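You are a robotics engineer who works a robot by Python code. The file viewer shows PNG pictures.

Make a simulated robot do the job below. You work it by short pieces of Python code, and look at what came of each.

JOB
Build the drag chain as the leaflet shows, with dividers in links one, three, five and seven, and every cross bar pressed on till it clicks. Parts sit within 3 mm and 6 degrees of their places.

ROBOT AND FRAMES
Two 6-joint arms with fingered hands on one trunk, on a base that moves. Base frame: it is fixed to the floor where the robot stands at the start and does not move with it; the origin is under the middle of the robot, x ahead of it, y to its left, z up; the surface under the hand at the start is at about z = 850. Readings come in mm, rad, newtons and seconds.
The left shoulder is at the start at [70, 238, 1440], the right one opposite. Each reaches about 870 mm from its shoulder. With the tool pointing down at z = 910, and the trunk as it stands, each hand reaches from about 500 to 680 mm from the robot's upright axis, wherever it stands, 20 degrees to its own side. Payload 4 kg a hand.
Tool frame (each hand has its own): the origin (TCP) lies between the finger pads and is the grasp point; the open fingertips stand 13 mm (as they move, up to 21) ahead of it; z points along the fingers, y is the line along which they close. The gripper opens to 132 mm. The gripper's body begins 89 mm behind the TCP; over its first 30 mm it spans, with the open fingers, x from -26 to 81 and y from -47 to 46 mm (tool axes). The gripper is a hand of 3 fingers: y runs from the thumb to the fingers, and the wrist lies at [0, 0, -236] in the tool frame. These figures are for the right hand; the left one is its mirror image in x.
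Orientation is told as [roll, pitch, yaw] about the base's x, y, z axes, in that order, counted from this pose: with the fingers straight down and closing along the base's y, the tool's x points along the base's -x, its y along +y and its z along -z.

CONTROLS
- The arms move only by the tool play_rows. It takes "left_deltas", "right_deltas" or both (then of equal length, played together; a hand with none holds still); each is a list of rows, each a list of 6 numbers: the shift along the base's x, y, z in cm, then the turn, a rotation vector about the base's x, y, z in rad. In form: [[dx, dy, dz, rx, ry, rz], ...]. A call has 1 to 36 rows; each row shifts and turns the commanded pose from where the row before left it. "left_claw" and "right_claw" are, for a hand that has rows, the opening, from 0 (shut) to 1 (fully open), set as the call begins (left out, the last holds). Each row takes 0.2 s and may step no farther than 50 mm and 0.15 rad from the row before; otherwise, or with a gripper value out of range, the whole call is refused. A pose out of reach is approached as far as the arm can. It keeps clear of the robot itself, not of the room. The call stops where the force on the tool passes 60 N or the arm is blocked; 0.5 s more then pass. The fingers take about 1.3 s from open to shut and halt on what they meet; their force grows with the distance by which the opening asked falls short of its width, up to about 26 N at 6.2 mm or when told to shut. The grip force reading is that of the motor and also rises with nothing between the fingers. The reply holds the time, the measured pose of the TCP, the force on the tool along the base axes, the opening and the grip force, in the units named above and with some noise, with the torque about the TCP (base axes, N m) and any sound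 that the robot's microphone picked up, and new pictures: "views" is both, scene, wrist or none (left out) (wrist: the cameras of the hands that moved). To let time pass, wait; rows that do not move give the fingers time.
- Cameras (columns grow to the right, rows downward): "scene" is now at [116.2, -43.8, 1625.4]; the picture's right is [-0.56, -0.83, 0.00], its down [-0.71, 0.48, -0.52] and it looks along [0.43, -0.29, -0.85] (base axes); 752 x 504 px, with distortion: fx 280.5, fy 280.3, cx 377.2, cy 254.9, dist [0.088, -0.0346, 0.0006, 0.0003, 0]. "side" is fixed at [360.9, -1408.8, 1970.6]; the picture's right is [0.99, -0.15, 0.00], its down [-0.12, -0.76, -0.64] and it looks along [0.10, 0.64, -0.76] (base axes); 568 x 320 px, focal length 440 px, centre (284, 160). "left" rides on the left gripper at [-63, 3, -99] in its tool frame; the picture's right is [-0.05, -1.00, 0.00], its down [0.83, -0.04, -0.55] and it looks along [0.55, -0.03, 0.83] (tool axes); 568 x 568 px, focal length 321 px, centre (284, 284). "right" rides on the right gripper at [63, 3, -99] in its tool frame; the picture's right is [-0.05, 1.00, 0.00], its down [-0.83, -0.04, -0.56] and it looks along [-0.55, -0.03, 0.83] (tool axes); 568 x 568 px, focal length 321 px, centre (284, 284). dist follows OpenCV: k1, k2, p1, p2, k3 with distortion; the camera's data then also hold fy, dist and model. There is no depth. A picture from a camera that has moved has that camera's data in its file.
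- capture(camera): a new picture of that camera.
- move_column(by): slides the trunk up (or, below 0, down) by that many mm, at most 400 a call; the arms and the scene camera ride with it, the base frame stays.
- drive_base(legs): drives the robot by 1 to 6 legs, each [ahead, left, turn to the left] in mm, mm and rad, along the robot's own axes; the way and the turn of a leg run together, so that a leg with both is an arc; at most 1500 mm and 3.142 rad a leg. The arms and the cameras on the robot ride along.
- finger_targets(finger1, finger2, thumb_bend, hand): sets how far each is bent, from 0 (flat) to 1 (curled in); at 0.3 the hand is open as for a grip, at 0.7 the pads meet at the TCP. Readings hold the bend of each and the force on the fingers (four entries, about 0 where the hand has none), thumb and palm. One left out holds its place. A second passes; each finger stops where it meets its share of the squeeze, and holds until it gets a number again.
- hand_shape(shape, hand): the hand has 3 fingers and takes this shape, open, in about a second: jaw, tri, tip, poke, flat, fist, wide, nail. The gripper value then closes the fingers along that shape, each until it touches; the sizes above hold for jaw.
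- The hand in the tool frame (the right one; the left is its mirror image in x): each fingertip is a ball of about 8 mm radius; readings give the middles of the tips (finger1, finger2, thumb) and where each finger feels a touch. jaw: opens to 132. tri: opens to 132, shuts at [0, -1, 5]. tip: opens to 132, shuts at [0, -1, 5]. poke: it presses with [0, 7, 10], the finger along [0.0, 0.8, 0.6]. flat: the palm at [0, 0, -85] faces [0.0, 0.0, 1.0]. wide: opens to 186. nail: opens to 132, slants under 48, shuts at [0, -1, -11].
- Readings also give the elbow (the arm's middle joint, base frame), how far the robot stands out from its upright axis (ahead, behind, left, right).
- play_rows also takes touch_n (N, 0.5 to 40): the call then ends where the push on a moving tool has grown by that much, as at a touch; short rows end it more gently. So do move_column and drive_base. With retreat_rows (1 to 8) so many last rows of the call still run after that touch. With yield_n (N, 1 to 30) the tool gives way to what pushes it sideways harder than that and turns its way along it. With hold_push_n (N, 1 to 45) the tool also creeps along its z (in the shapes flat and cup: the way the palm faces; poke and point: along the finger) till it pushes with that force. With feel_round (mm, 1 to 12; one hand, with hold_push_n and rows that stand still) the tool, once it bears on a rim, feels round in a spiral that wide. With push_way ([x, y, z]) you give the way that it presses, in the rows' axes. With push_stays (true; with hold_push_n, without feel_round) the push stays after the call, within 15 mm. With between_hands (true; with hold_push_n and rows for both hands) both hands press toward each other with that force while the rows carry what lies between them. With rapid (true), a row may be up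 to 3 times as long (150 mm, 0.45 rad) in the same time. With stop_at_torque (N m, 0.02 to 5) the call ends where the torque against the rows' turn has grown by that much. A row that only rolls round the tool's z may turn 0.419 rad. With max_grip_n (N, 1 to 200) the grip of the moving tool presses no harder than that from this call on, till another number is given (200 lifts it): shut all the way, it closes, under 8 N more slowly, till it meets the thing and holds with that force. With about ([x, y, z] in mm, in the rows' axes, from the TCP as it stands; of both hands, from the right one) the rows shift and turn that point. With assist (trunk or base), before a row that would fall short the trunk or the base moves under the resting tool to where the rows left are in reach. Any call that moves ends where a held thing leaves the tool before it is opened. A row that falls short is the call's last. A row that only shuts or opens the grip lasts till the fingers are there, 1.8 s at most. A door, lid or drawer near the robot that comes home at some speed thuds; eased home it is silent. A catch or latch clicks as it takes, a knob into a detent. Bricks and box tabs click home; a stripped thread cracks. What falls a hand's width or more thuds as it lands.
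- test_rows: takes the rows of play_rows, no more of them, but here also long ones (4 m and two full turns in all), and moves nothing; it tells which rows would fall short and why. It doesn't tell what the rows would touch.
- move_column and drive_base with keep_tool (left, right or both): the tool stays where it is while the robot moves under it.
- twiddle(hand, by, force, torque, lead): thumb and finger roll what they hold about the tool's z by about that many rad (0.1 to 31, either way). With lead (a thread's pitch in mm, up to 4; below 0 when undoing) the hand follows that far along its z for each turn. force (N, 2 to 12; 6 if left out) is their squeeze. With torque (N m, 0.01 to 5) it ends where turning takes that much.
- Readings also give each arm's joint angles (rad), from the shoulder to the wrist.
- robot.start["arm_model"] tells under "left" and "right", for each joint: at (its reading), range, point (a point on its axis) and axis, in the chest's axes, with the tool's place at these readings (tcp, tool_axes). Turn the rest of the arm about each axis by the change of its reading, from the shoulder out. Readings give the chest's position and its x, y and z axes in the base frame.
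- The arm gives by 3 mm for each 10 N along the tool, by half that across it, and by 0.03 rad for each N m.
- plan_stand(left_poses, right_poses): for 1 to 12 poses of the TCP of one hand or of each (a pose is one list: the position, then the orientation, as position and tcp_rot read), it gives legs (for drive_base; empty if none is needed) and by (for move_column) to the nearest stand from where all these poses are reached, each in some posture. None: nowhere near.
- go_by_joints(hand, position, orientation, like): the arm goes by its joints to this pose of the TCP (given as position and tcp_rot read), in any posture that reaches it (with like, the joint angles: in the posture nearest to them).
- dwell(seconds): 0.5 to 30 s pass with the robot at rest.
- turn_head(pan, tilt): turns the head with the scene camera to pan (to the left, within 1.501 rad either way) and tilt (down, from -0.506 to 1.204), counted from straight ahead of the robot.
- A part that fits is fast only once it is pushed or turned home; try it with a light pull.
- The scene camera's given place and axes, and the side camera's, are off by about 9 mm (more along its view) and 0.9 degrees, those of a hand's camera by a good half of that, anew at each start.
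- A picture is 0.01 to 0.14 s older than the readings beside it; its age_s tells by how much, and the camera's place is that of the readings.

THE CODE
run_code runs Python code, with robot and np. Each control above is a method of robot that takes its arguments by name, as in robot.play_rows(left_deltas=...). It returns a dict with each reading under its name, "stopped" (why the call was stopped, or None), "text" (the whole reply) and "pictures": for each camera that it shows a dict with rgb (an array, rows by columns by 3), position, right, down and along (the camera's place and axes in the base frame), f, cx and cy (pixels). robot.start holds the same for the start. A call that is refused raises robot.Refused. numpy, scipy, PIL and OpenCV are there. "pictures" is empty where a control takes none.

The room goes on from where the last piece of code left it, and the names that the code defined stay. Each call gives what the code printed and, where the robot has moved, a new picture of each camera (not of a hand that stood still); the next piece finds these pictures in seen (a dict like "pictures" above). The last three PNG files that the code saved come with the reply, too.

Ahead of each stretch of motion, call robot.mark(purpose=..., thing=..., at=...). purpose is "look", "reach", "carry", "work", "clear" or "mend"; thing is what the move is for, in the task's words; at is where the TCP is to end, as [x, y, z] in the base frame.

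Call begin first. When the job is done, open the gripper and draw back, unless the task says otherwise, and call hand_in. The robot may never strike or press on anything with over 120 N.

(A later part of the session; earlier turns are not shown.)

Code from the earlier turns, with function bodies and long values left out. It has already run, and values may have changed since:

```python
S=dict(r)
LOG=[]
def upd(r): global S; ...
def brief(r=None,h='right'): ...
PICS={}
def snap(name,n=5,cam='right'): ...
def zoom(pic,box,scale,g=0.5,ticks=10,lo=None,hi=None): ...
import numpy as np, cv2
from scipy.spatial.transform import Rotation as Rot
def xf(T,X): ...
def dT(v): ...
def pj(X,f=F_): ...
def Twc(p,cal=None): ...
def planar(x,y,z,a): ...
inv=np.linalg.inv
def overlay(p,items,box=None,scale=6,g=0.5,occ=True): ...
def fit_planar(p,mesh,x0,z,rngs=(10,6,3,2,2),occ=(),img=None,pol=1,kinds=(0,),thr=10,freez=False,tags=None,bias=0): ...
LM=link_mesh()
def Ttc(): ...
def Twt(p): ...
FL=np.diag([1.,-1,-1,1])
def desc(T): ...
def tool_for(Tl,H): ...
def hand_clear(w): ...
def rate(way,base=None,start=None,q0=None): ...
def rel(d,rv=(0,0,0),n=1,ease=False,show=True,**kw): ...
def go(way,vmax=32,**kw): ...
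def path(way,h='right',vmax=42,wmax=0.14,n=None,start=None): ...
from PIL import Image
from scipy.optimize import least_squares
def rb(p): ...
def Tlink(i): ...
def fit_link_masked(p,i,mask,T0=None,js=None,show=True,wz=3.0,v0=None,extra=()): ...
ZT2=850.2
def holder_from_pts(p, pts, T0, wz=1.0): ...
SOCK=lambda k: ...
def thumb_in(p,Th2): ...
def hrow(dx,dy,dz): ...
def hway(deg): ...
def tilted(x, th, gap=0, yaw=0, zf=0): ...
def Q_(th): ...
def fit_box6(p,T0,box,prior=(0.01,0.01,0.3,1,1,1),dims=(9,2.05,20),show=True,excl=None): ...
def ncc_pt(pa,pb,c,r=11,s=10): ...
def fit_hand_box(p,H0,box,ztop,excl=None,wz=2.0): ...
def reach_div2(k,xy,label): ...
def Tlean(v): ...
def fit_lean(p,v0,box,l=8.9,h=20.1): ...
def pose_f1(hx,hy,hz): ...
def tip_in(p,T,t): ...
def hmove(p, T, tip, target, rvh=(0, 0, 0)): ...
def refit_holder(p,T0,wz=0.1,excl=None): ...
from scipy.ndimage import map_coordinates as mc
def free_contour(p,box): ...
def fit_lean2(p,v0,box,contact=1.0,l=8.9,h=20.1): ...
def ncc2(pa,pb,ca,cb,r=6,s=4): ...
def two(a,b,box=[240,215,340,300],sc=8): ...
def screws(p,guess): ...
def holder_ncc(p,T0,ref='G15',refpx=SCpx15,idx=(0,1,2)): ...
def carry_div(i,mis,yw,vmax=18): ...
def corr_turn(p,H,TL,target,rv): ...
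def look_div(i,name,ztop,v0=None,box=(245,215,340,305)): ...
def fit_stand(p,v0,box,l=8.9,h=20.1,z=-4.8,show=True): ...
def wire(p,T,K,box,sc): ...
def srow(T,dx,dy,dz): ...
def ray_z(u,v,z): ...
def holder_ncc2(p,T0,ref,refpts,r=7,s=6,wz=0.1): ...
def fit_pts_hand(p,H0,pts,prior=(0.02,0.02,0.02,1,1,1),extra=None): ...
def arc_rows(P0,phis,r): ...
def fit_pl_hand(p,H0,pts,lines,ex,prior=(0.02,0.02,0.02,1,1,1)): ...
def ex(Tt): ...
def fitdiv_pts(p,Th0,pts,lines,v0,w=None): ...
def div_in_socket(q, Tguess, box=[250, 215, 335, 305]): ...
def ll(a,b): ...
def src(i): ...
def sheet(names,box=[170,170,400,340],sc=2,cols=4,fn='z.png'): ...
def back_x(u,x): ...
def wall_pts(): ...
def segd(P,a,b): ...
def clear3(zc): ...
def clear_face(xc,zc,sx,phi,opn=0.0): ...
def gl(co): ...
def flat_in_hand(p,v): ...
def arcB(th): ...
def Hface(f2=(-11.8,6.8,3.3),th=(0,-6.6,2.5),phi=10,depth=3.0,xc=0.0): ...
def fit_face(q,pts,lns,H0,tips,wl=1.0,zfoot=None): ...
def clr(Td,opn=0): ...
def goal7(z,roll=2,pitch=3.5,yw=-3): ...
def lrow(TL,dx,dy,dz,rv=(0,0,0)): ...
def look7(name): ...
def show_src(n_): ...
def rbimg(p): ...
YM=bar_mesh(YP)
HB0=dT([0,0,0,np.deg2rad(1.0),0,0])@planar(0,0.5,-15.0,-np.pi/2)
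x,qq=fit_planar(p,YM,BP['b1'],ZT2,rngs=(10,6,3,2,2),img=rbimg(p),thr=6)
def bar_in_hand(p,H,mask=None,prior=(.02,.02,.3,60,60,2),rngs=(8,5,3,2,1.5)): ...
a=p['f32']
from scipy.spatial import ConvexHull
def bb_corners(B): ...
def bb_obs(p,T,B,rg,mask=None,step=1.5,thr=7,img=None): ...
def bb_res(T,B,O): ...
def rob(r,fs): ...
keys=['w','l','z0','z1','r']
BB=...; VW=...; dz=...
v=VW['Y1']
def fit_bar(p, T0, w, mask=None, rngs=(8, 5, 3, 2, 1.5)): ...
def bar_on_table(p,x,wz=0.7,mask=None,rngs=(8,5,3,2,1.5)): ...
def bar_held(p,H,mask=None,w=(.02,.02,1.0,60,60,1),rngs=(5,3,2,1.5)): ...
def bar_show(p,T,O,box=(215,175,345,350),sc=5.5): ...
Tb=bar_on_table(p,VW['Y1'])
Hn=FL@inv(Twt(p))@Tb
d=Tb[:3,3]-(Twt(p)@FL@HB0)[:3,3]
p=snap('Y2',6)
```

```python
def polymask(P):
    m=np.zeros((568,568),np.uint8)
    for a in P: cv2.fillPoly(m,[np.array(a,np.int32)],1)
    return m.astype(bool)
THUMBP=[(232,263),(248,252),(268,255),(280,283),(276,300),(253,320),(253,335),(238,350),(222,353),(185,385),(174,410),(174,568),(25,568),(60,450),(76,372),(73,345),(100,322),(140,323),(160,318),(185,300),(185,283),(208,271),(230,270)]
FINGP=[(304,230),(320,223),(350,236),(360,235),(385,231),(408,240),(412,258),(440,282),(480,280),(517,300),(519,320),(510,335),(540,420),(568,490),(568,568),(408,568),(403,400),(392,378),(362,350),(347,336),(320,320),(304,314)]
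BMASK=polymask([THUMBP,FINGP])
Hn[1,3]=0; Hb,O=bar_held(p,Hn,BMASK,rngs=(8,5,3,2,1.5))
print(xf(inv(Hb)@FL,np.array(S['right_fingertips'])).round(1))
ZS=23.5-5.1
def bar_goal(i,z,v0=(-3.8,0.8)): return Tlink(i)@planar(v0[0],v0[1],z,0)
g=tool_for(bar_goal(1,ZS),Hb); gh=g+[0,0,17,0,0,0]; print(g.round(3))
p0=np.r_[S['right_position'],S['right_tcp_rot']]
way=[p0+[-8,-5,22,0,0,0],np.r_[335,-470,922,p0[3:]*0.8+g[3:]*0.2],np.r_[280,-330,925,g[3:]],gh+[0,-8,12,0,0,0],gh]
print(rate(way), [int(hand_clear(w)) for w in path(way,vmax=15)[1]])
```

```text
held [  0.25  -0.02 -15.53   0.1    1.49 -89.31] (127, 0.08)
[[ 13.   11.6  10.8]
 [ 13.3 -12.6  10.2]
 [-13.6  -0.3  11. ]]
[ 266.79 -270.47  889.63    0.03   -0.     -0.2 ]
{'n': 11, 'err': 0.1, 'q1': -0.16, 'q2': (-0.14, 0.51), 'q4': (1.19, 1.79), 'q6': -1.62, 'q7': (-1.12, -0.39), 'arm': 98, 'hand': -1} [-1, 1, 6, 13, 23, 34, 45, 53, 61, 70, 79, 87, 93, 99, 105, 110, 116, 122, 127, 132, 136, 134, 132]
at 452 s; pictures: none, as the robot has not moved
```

```python
BARMASK=BMASK|polymask([[(257,195),(313,192),(316,338),(270,340)]])
def look_bar(i,name,v0=None,show=True,n=6):
    global Hb
    p=snap(name,n)
    Hb2,O=bar_held(p,Hb,BMASK,w=(.02,.02,2.0,100,100,1))
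    v0=[-3.8,0.8,0,0,0,0] if v0 is None else v0
    TL=fit_link_masked(p,i,BARMASK,wz=0.5,v0=v0)
    print('bar in link',desc(inv(TL)@Twt(p)@FL@Hb2))
    if show: Image.fromarray(np.hstack([overlay(p,[(LM,TL)],box=[185,165,395,365],scale=5),bar_show(p,None,O,box=(215,165,365,365),sc=5)]).astype(np.uint8)).save('z.png')
    return p,Hb2,TL
robot.mark(purpose='carry',thing='cross bar for link one',at=list(map(float,g[:3])))
go(way,vmax=22,check=True)
p,H,TL=look_bar(1,'Y3')
```

```text
t456.7 pos [267.5, -269.5, 904.7] rot [0.023, -0.001, -0.199] F [0.3, 0.1, -0.6] M [0.01, -0.02, -0.02] w 11.6 gf 26.0 ff [12.9, 12.8, 0.0, 0.1, 25.7, 0.1] stop None ["right joints allow a turn about the tool's z of: [4.014, -1.745]"]
held [  0.53  -0.37 -15.45   0.33   1.59 -89.34] (127, 0.12)
link 1 [-1.89  0.69  0.7  -0.01  0.01 -0.11] 106 107 0.16
bar in link [-1.7  -0.62 33.09  0.27  0.34 -0.02]
at 457 s; pictures: scene, right, side, z.png
```

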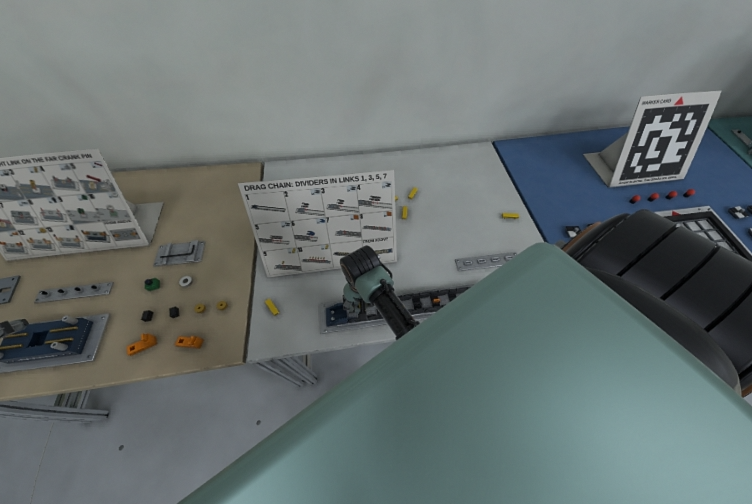

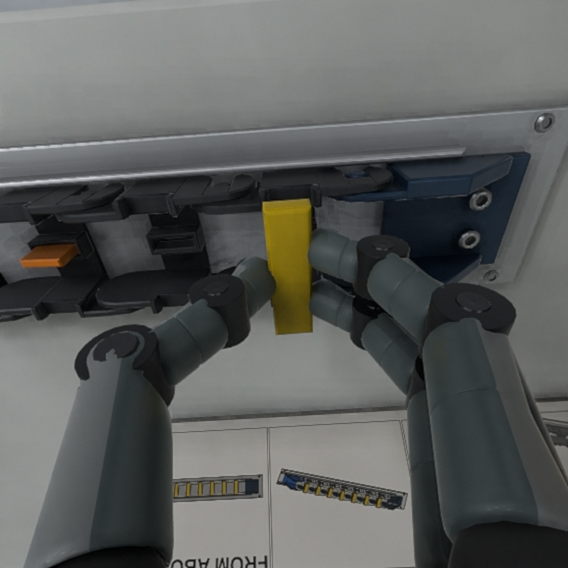

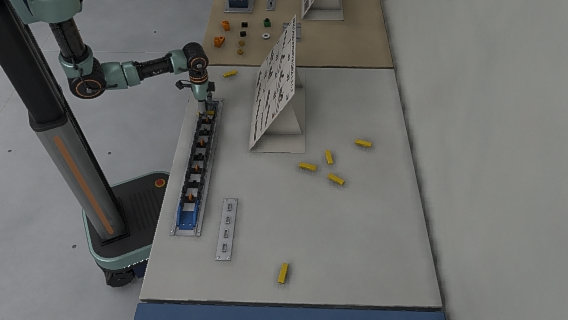

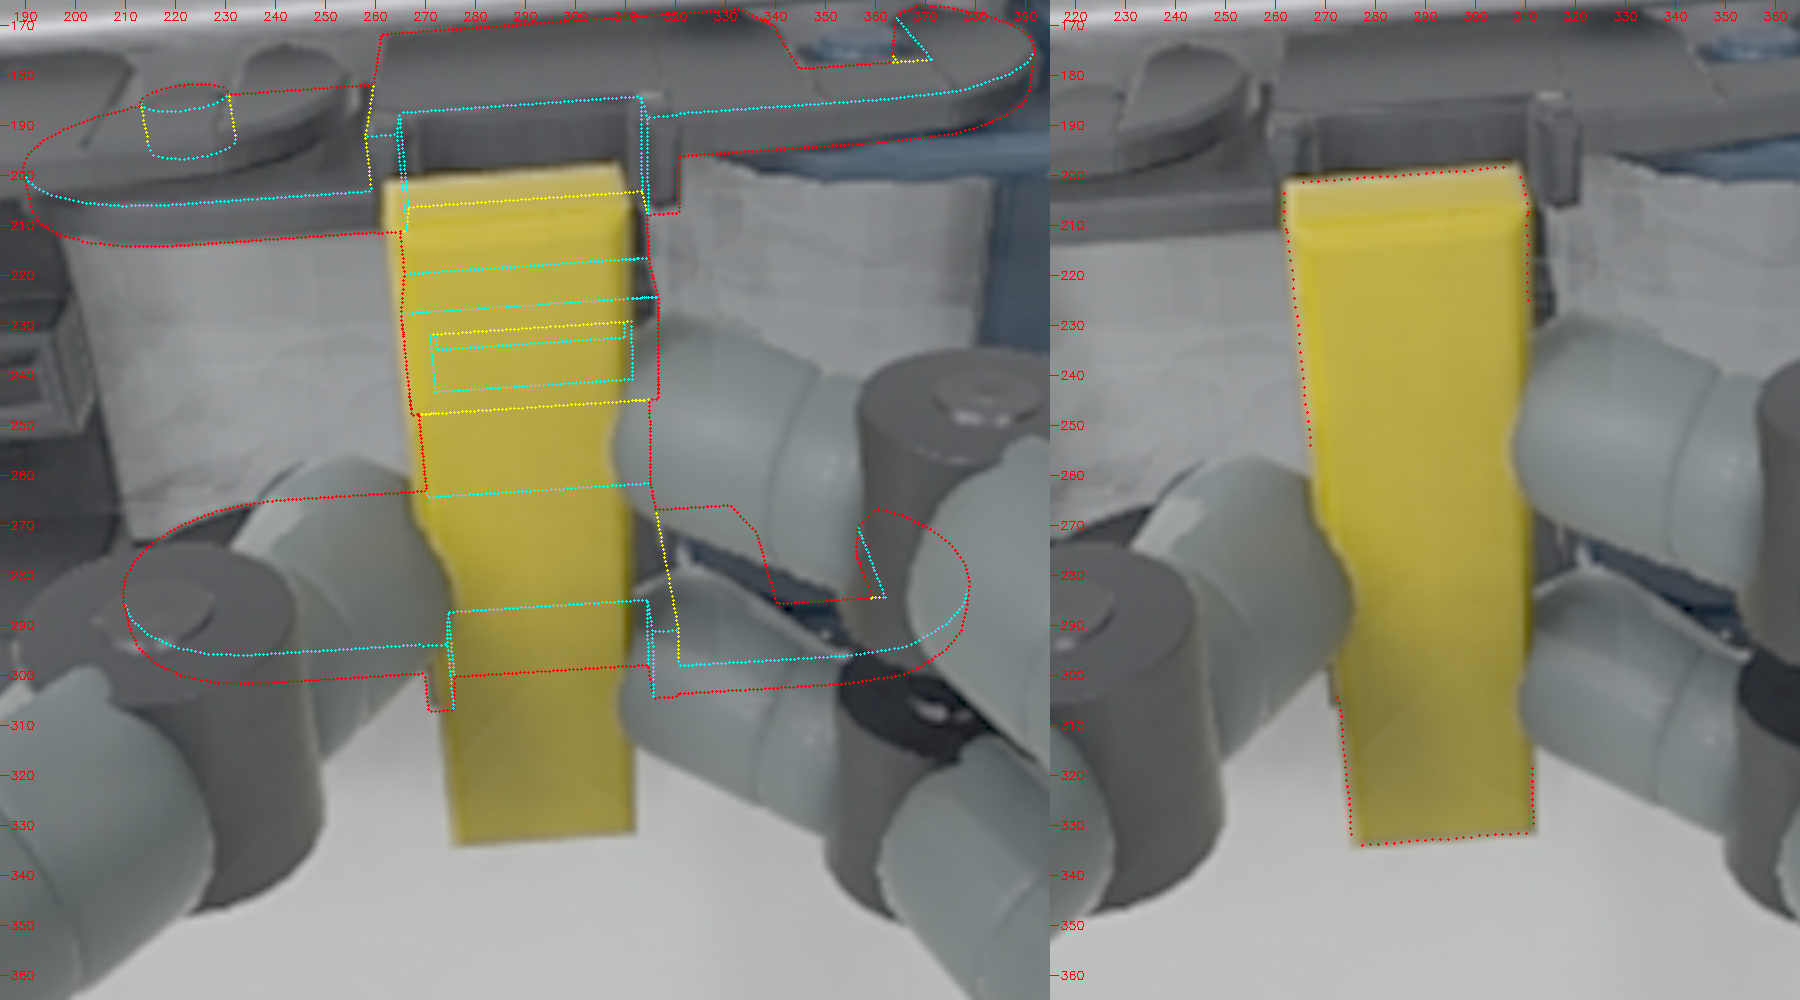

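```python
for j in (2,3):
    T2=fit_link_masked(p,j,BARMASK,wz=0.5,v0=[-2.5,0.8,0,0,0,0]); print(desc(inv(T2)@Twt(p)@FL@H))
Hb=H.copy()
def lower_to(p,H,TL,tgt,touch=3.0,gain=1.0,n=3):
    D=Twt(p)@FL@H; e=Rot.from_matrix(TL[:3,:3]@D[:3,:3].T).as_rotvec(); rv=np.where(np.abs(e)>np.array([0.012,0.012,0.006]),e,0)
    d=corr_turn(p,H,TL,tgt,rv); d[:2]*=gain; print('move',d.round(2),rv.round(3))
    wz=np.array([0.25,0.4,0.35]) if n==3 else np.ones(n)/n; wx=np.r_[0.6,0.4,np.zeros(n-2)]
    upd(robot.play_rows(right_deltas=[list(np.r_[d[:2]/10*a,d[2]/10*b,rv*a]) for a,b in zip(wx,wz)],touch_n=touch)); brief()
lower_to(p,H,TL,[0,0,26])
p,H,TL=look_bar(1,'Y4',v0=[-2,0.7,0,0,0,0])
```

```text
link 2 [-2.24  0.95  0.61 -0.01 -0.01 -0.13] 298 298 0.15
[54.77 -0.94 33.16  0.27  0.35  0.  ]
link 3 [-3.44  1.05  0.73 -0.01 -0.01  0.07] 328 366 0.16
[111.36  -1.61  33.05   0.27   0.35  -0.2 ]
move [-0.29  1.78 -7.09] [0. 0. 0.]
t457.7 pos [267.4, -270.3, 897.7] rot [0.023, -0.001, -0.199] F [-0.3, -0.2, 0.0] M [0.01, 0.01, -0.01] w 11.6 gf 25.7 ff [13.2, 12.9, 0.1, 0.0, 25.8, 0.0] stop None ["right joints allow a turn about the tool's z of: [4.014, -1.745]"]
held [  0.56  -0.25 -15.45   0.63   1.72 -89.49] (127, 0.14)
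link 1 [-0.49  0.4   1.21 -0.    0.01  0.17] 88 88 0.13
bar in link [-1.74  0.59 27.28  0.55  0.46 -0.46]
at 458 s; pictures: scene, right, side, z.png
```

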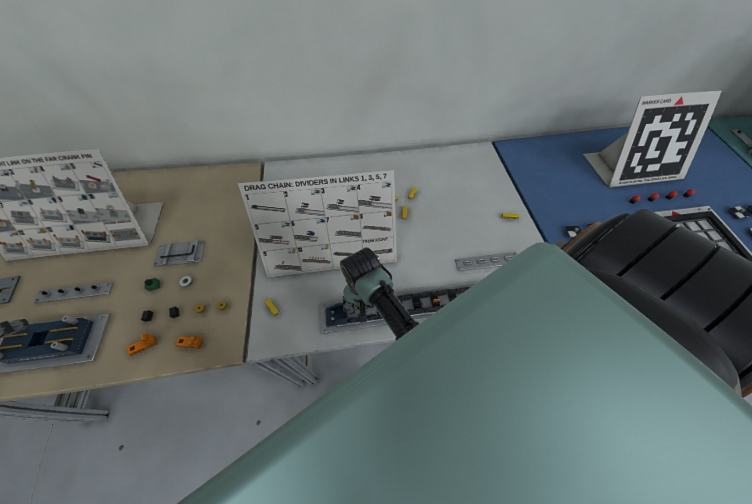

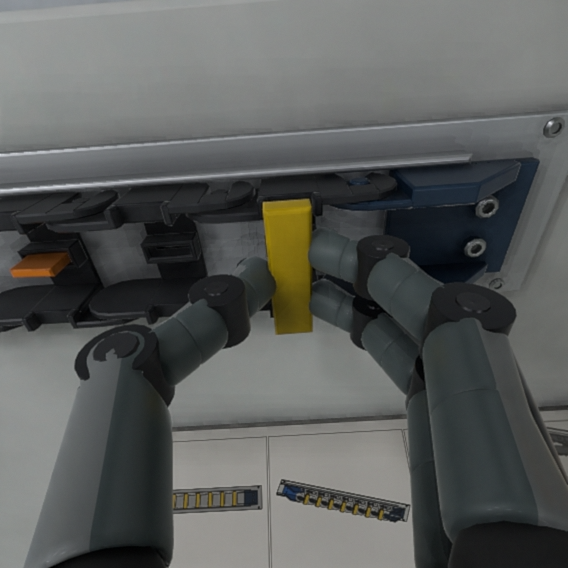

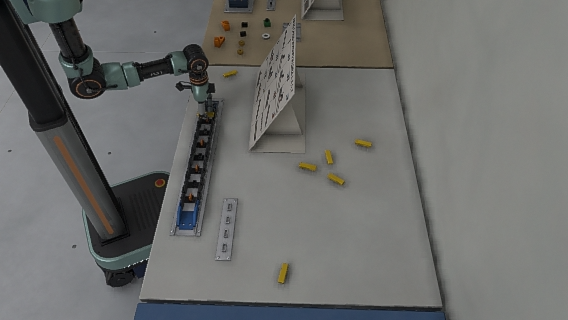

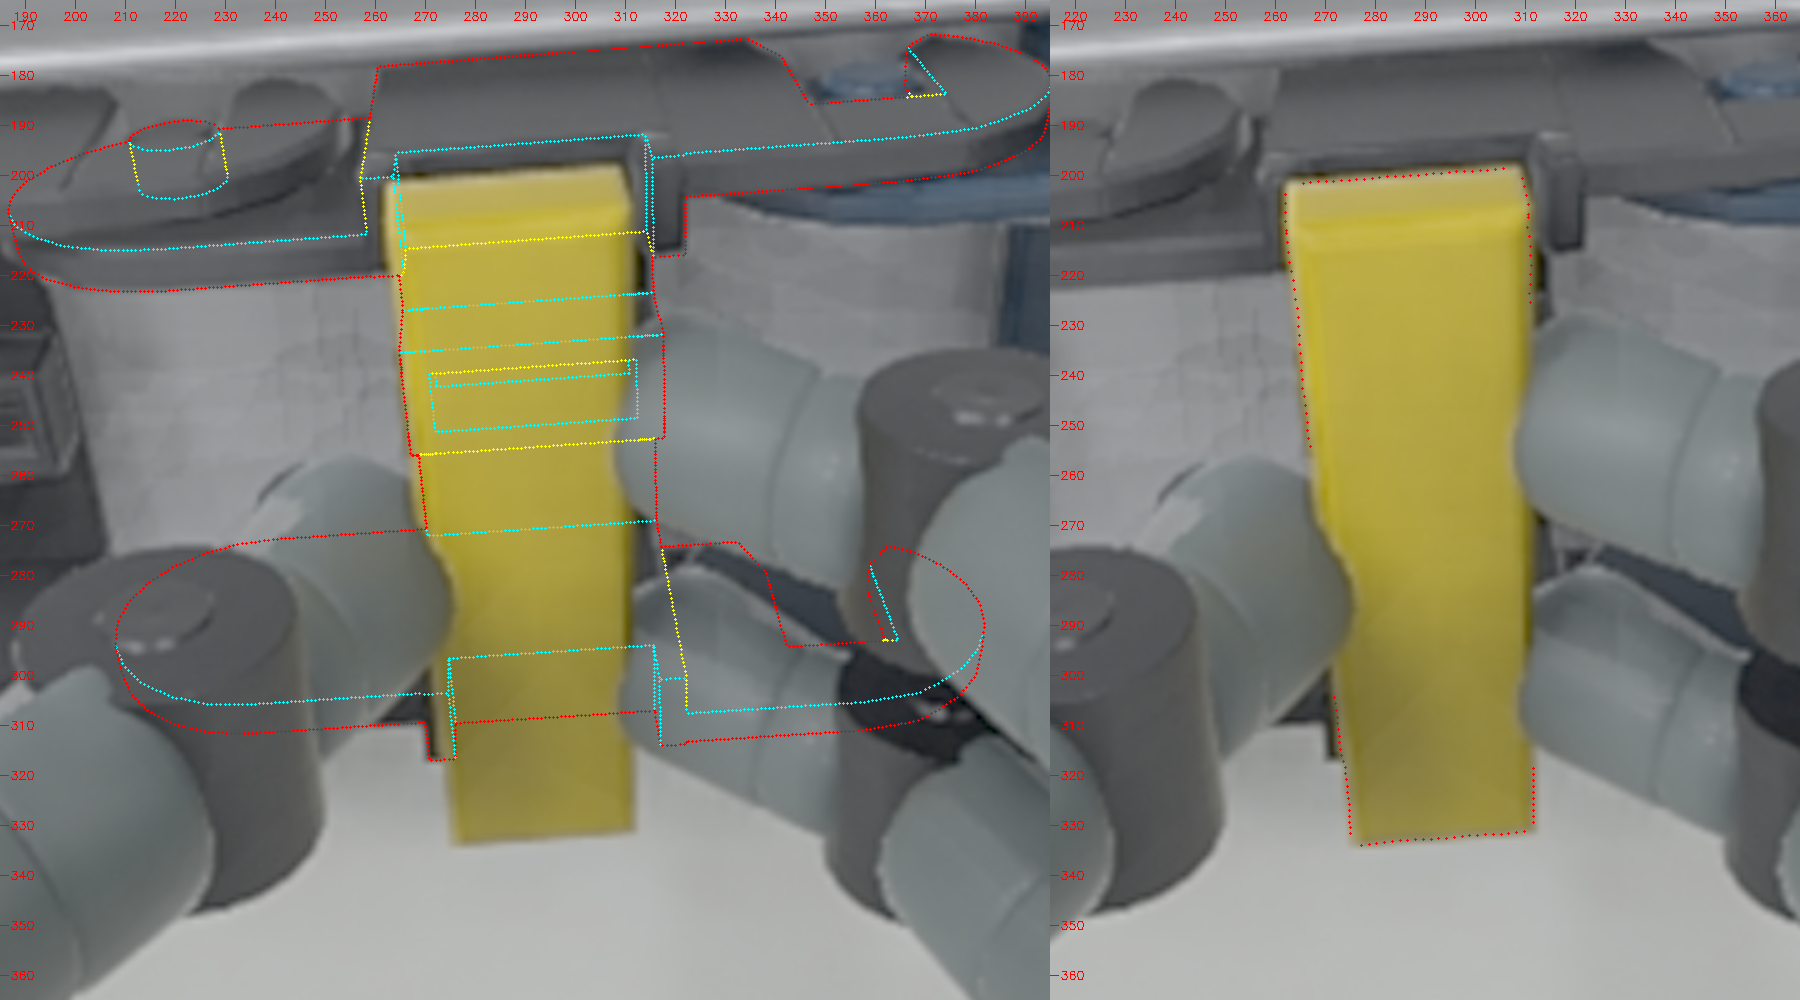

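```python
upd(robot.play_rows(right_deltas=[lrow(TL,1.7,-0.3,-1.0),lrow(TL,0,0,-1.5)],touch_n=3)); brief()
p,H,TL=look_bar(1,'Y5',v0=[-1,0.5,0,0,0,0])
T2=fit_link_masked(p,2,BARMASK,wz=0.5,v0=[-1.5,0.8,0,0,0,0]); print(desc(inv(T2)@Twt(p)@FL@H))
```

```text
t458.5 pos [266.7, -268.6, 895.1] rot [0.023, -0.001, -0.199] F [0.3, -0.1, -0.1] M [0.01, 0.01, 0.05] w 11.6 gf 25.8 ff [12.9, 12.9, 0.1, 0.1, 25.8, 0.1] stop None ["right joints allow a turn about the tool's z of: [4.014, -1.745]"]
held [  0.6   -0.16 -15.32   0.45   1.69 -89.23] (125, 0.11)
link 1 [-0.27  0.76 -0.13 -0.    0.    0.14] 86 86 0.07
bar in link [-0.86 -0.25 24.51  0.31  0.43 -0.11]
link 2 [-0.78  1.    0.08 -0.01 -0.    0.04] 273 273 0.15
[55.75 -0.74 24.3   0.32  0.43 -0.01]
at 459 s; pictures: scene, side, z.png
```

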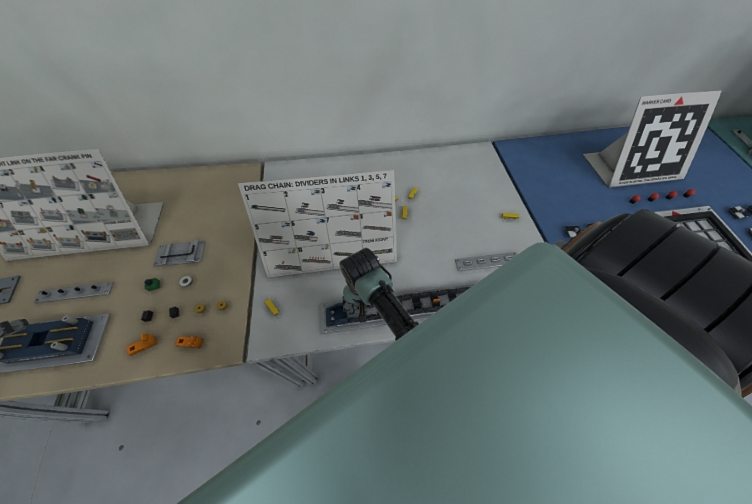

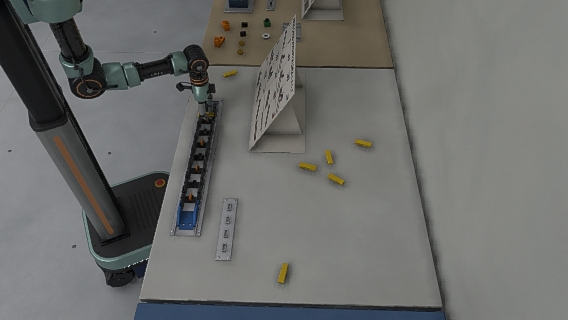

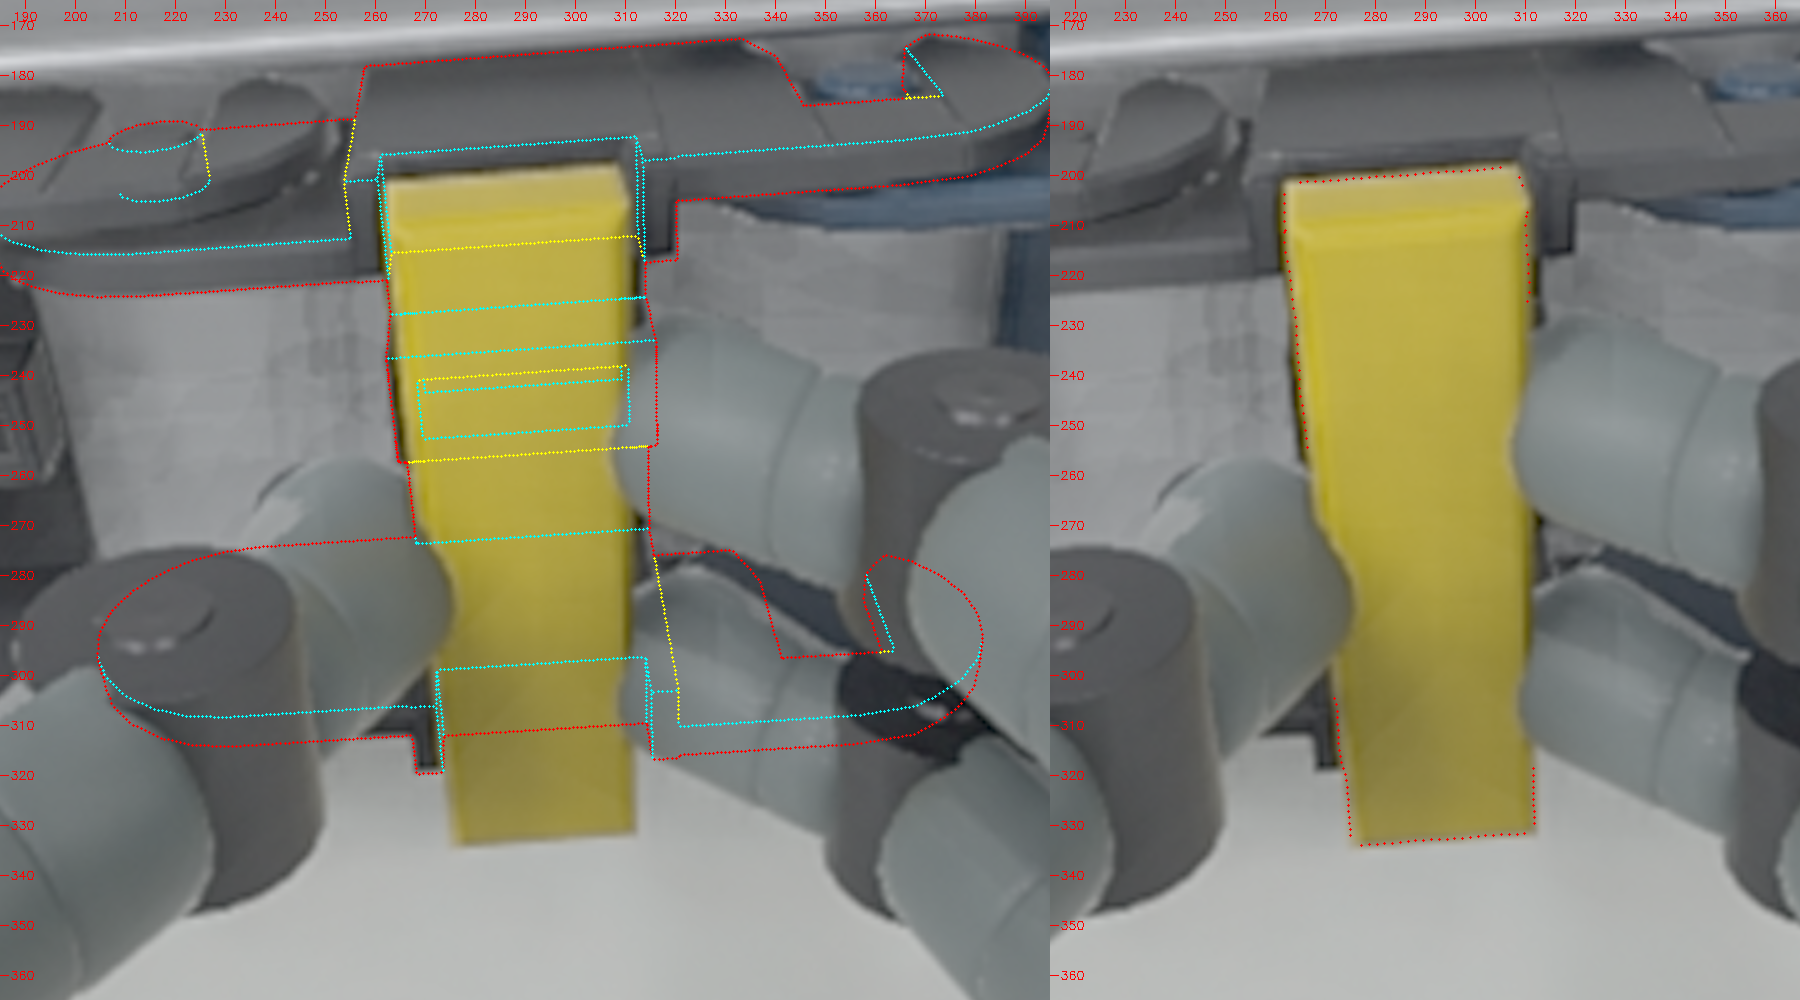

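```python
robot.mark(purpose='work',thing='cross bar on link one',at=list(map(float,np.array(S['right_position'])-[0,0,6.5])))
upd(robot.play_rows(right_deltas=[lrow(TL,0.6,0.25,-0.6)]+[lrow(TL,0,0,-1.2)]*6,touch_n=6)); brief(); print(S['right_fingertips'],S.get('right_touch'))
p,H,TL=look_bar(1,'Y6',v0=[-0.5,0.7,0,0,0,0])
```

```text
t460.4 pos [267.4, -268.0, 887.6] rot [0.025, -0.001, -0.199] F [-0.4, -0.5, 2.1] M [0.03, 0.0, -0.01] w 11.5 gf 25.7 ff [12.5, 12.7, 0.0, 0.1, 25.9, 0.1] stop None ["right joints allow a turn about the tool's z of: [4.014, -1.745]", 'heard: snap']
[[12.0, 13.2, 5.1], [-11.0, 12.6, 5.2], [-0.2, -13.3, 4.2]] [[11.4, 7.8, 5.0], [-12.2, 7.9, 5.1], [0.4, -7.6, 3.5]]
held [  0.55  -0.04 -15.17   0.36   1.64 -89.26] (123, 0.09)
link 1 [ 0.18  0.64 -0.03  0.01  0.01  0.03] 147 148 0.13
bar in link [-0.17 -0.79 17.71  0.26  0.31 -0.02]
at 460 s; pictures: scene, right, side, z.png
```

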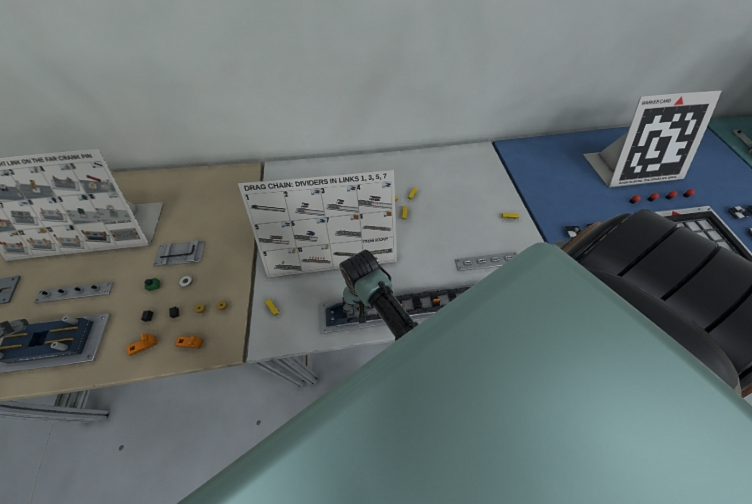

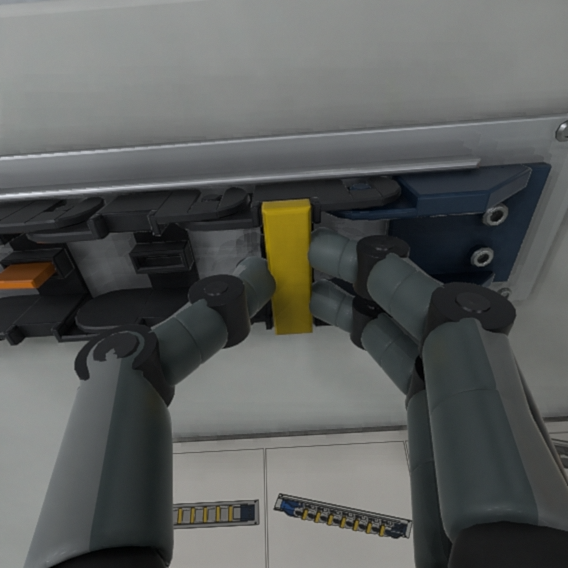

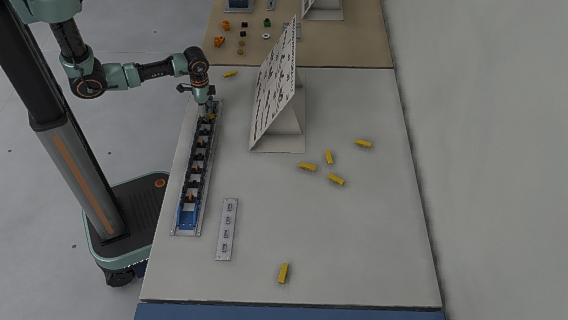

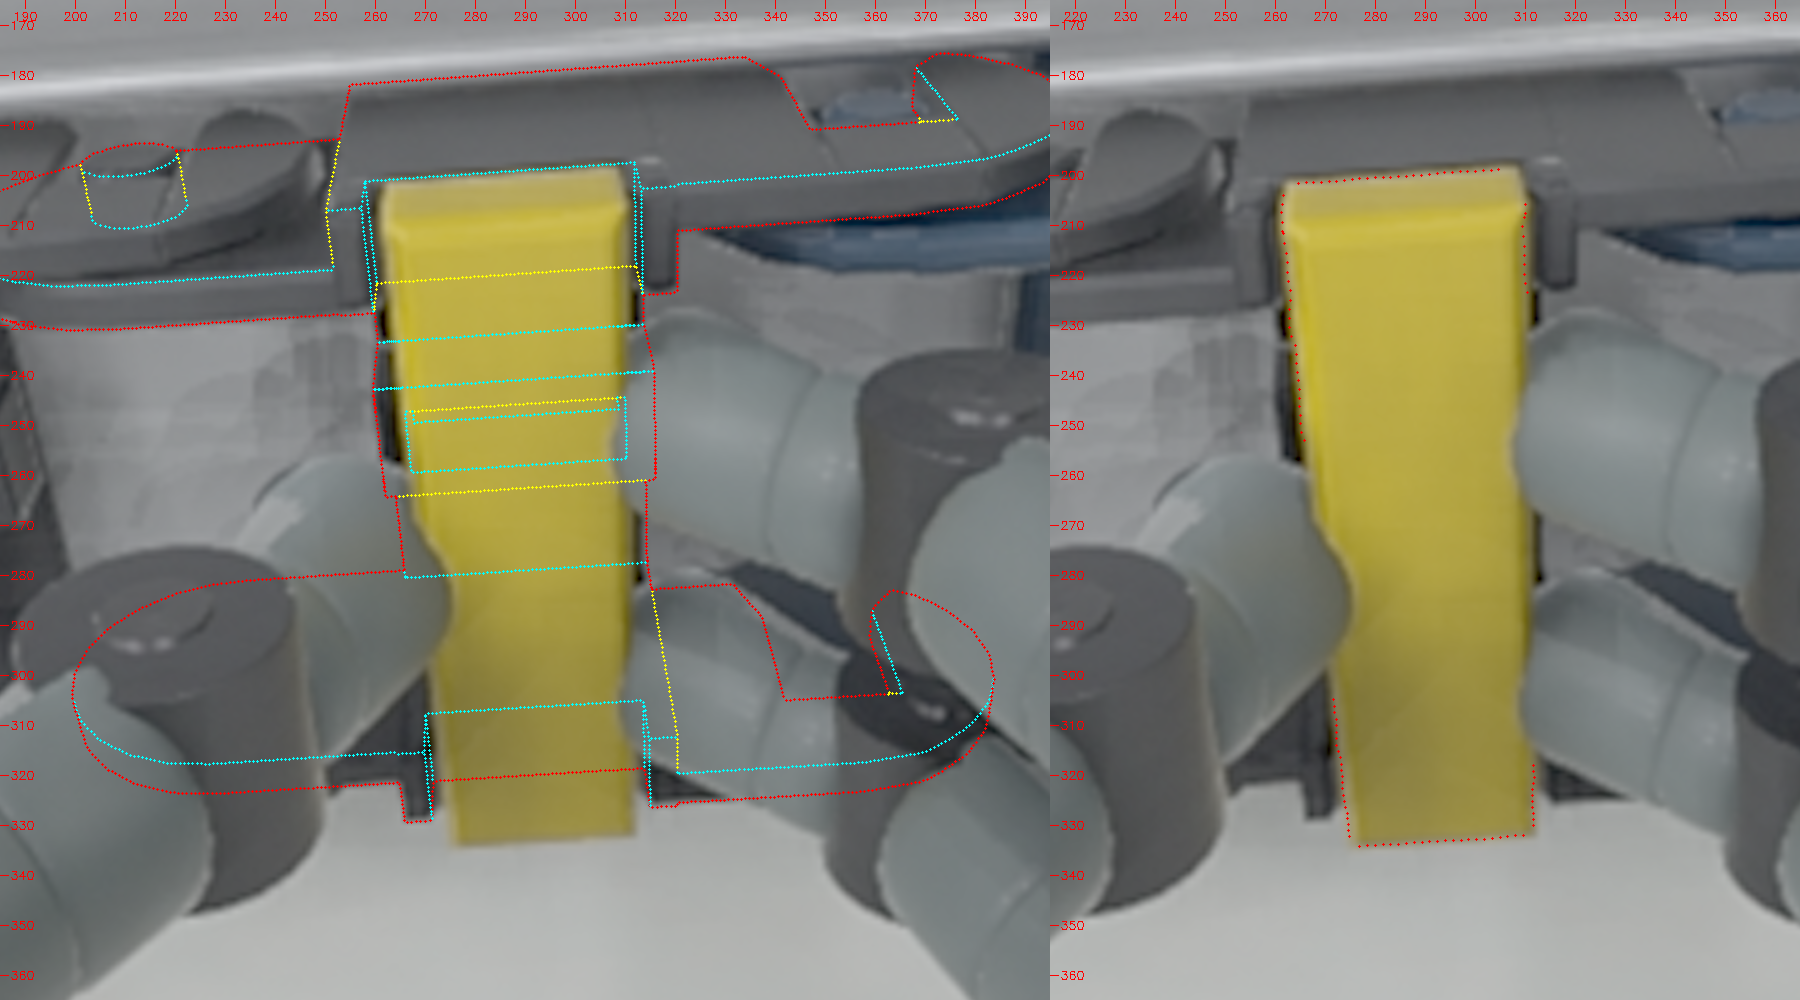

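```python
for i,s in enumerate(LOG):
    if 'heard' in s['text']:
        print(i,s['clock'],[l_ for l_ in s['text'].split('\n') if 'heard' in l_],s['right_position'],s['right_force'],'| next',[(LOG[j]['right_position'][2],LOG[j]['right_force'][2],LOG[j]['right_grip_width']) for j in range(i+1,min(i+3,len(LOG)))])
print({k:v for k,v in S.items() if 'hear' in k or 'sound' in k})
```

```text
279 460.4 ['heard: snap'] [267.4, -268.0, 887.6] [-0.4, -0.5, 2.1] | next []
{'heard': 'snap'}
at 460 s; pictures: none, as the robot has not moved
```

```python
z0=S['right_position'][2]
upd(robot.play_rows(right_deltas=[lrow(TL,0,0,-1.2)]*4,touch_n=10)); brief()
p,H,TL=look_bar(1,'Y7',v0=[0,0.7,0,0,0,0],show=False)
```

```text
t461.9 pos [267.7, -267.9, 887.4] rot [0.023, -0.003, -0.199] F [-0.4, -1.0, 3.3] M [0.04, -0.01, 0.0] w 11.6 gf 25.5 ff [13.2, 13.0, 0.1, 0.0, 27.0, 0.1] stop stopped in row 4 (right hand): the force on the tool changed by as much as was asked; the commanded pose now lies on the row's line, as far along as the tool got ["right joints allow a turn about the tool's z of: [4.014, -1.745]", "stopped in row 4 (right hand): the force on the tool changed by as much as was asked; the commanded pose now lies on the row's line, as far along as the tool got"]
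held [  0.51   0.18 -15.17   0.33   1.59 -89.18] (124, 0.09)
link 1 [-1.46  2.   -0.1   0.01  0.01 -0.12] 148 149 0.13
bar in link [-0.23 -0.93 17.49  0.03  0.23  0.12]
at 462 s; pictures: scene, side
```

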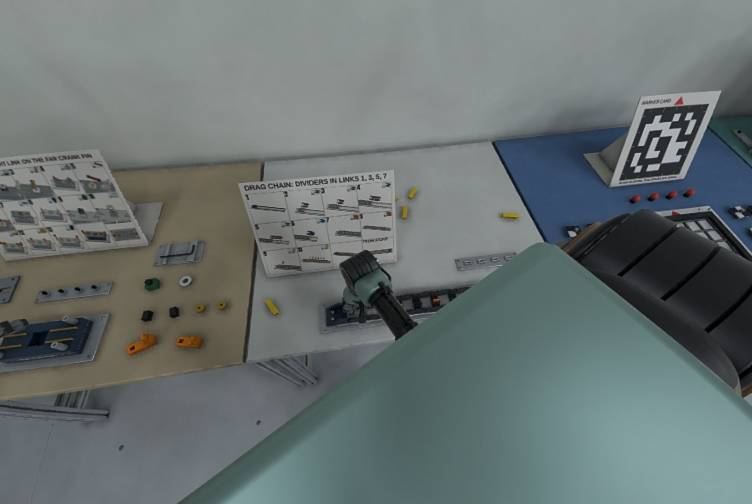

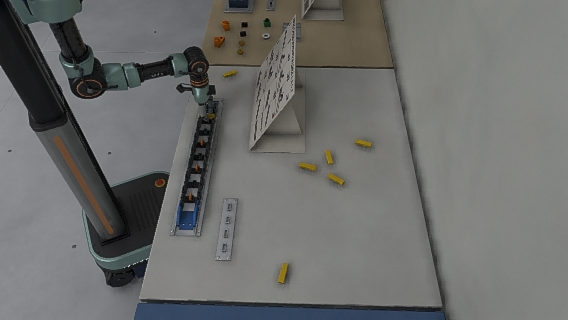

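```python
upd(robot.play_rows(right_deltas=[lrow(TL,0,0,1.6)]*2,touch_n=7)); brief()
p,H,TL=look_bar(1,'Y8',v0=[-0.7,1.2,1.5,0,0,0],show=False)
T3=fit_link_masked(p,3,BARMASK,wz=0.3,v0=[-2.5,1.2,0,0,0,0]); print(desc(inv(T3)@Twt(p)@FL@H))
q=PICS['Y7']; T3=fit_link_masked(q,3,BARMASK,wz=0.3,v0=[-2.5,1.8,0,0,0,0]); print(desc(inv(T3)@Twt(q)@FL@H))
Image.fromarray(np.vstack([zoom(PICS[k],[170,150,470,250],6) for k in ('Y7','Y8')]).astype(np.uint8)).save('z.png')
```

```text
t462.7 pos [268.6, -267.6, 889.4] rot [0.023, -0.003, -0.199] F [0.5, 0.4, 0.1] M [-0.01, -0.02, 0.01] w 11.6 gf 25.4 ff [13.0, 12.8, 0.1, 0.0, 26.0, 0.0] stop None ["right joints allow a turn about the tool's z of: [4.014, -1.745]"]
held [  0.59   0.11 -15.25   0.47   1.66 -89.31] (127, 0.11)
link 1 [-0.27  0.79  1.61  0.    0.01  0.2 ] 151 154 0.13
bar in link [-0.02 -0.83 17.68  0.28  0.28 -0.22]
link 3 [-1.02  1.13  1.73 -0.01 -0.01  0.01] 264 279 0.17
[112.25  -1.7   17.54   0.3    0.3   -0.04]
link 3 [-2.13  2.76  1.46 -0.01 -0.01 -0.05] 250 269 0.12
[112.02  -2.01  15.83   0.19   0.32  -0.09]
at 463 s; pictures: scene, side, z.png
```

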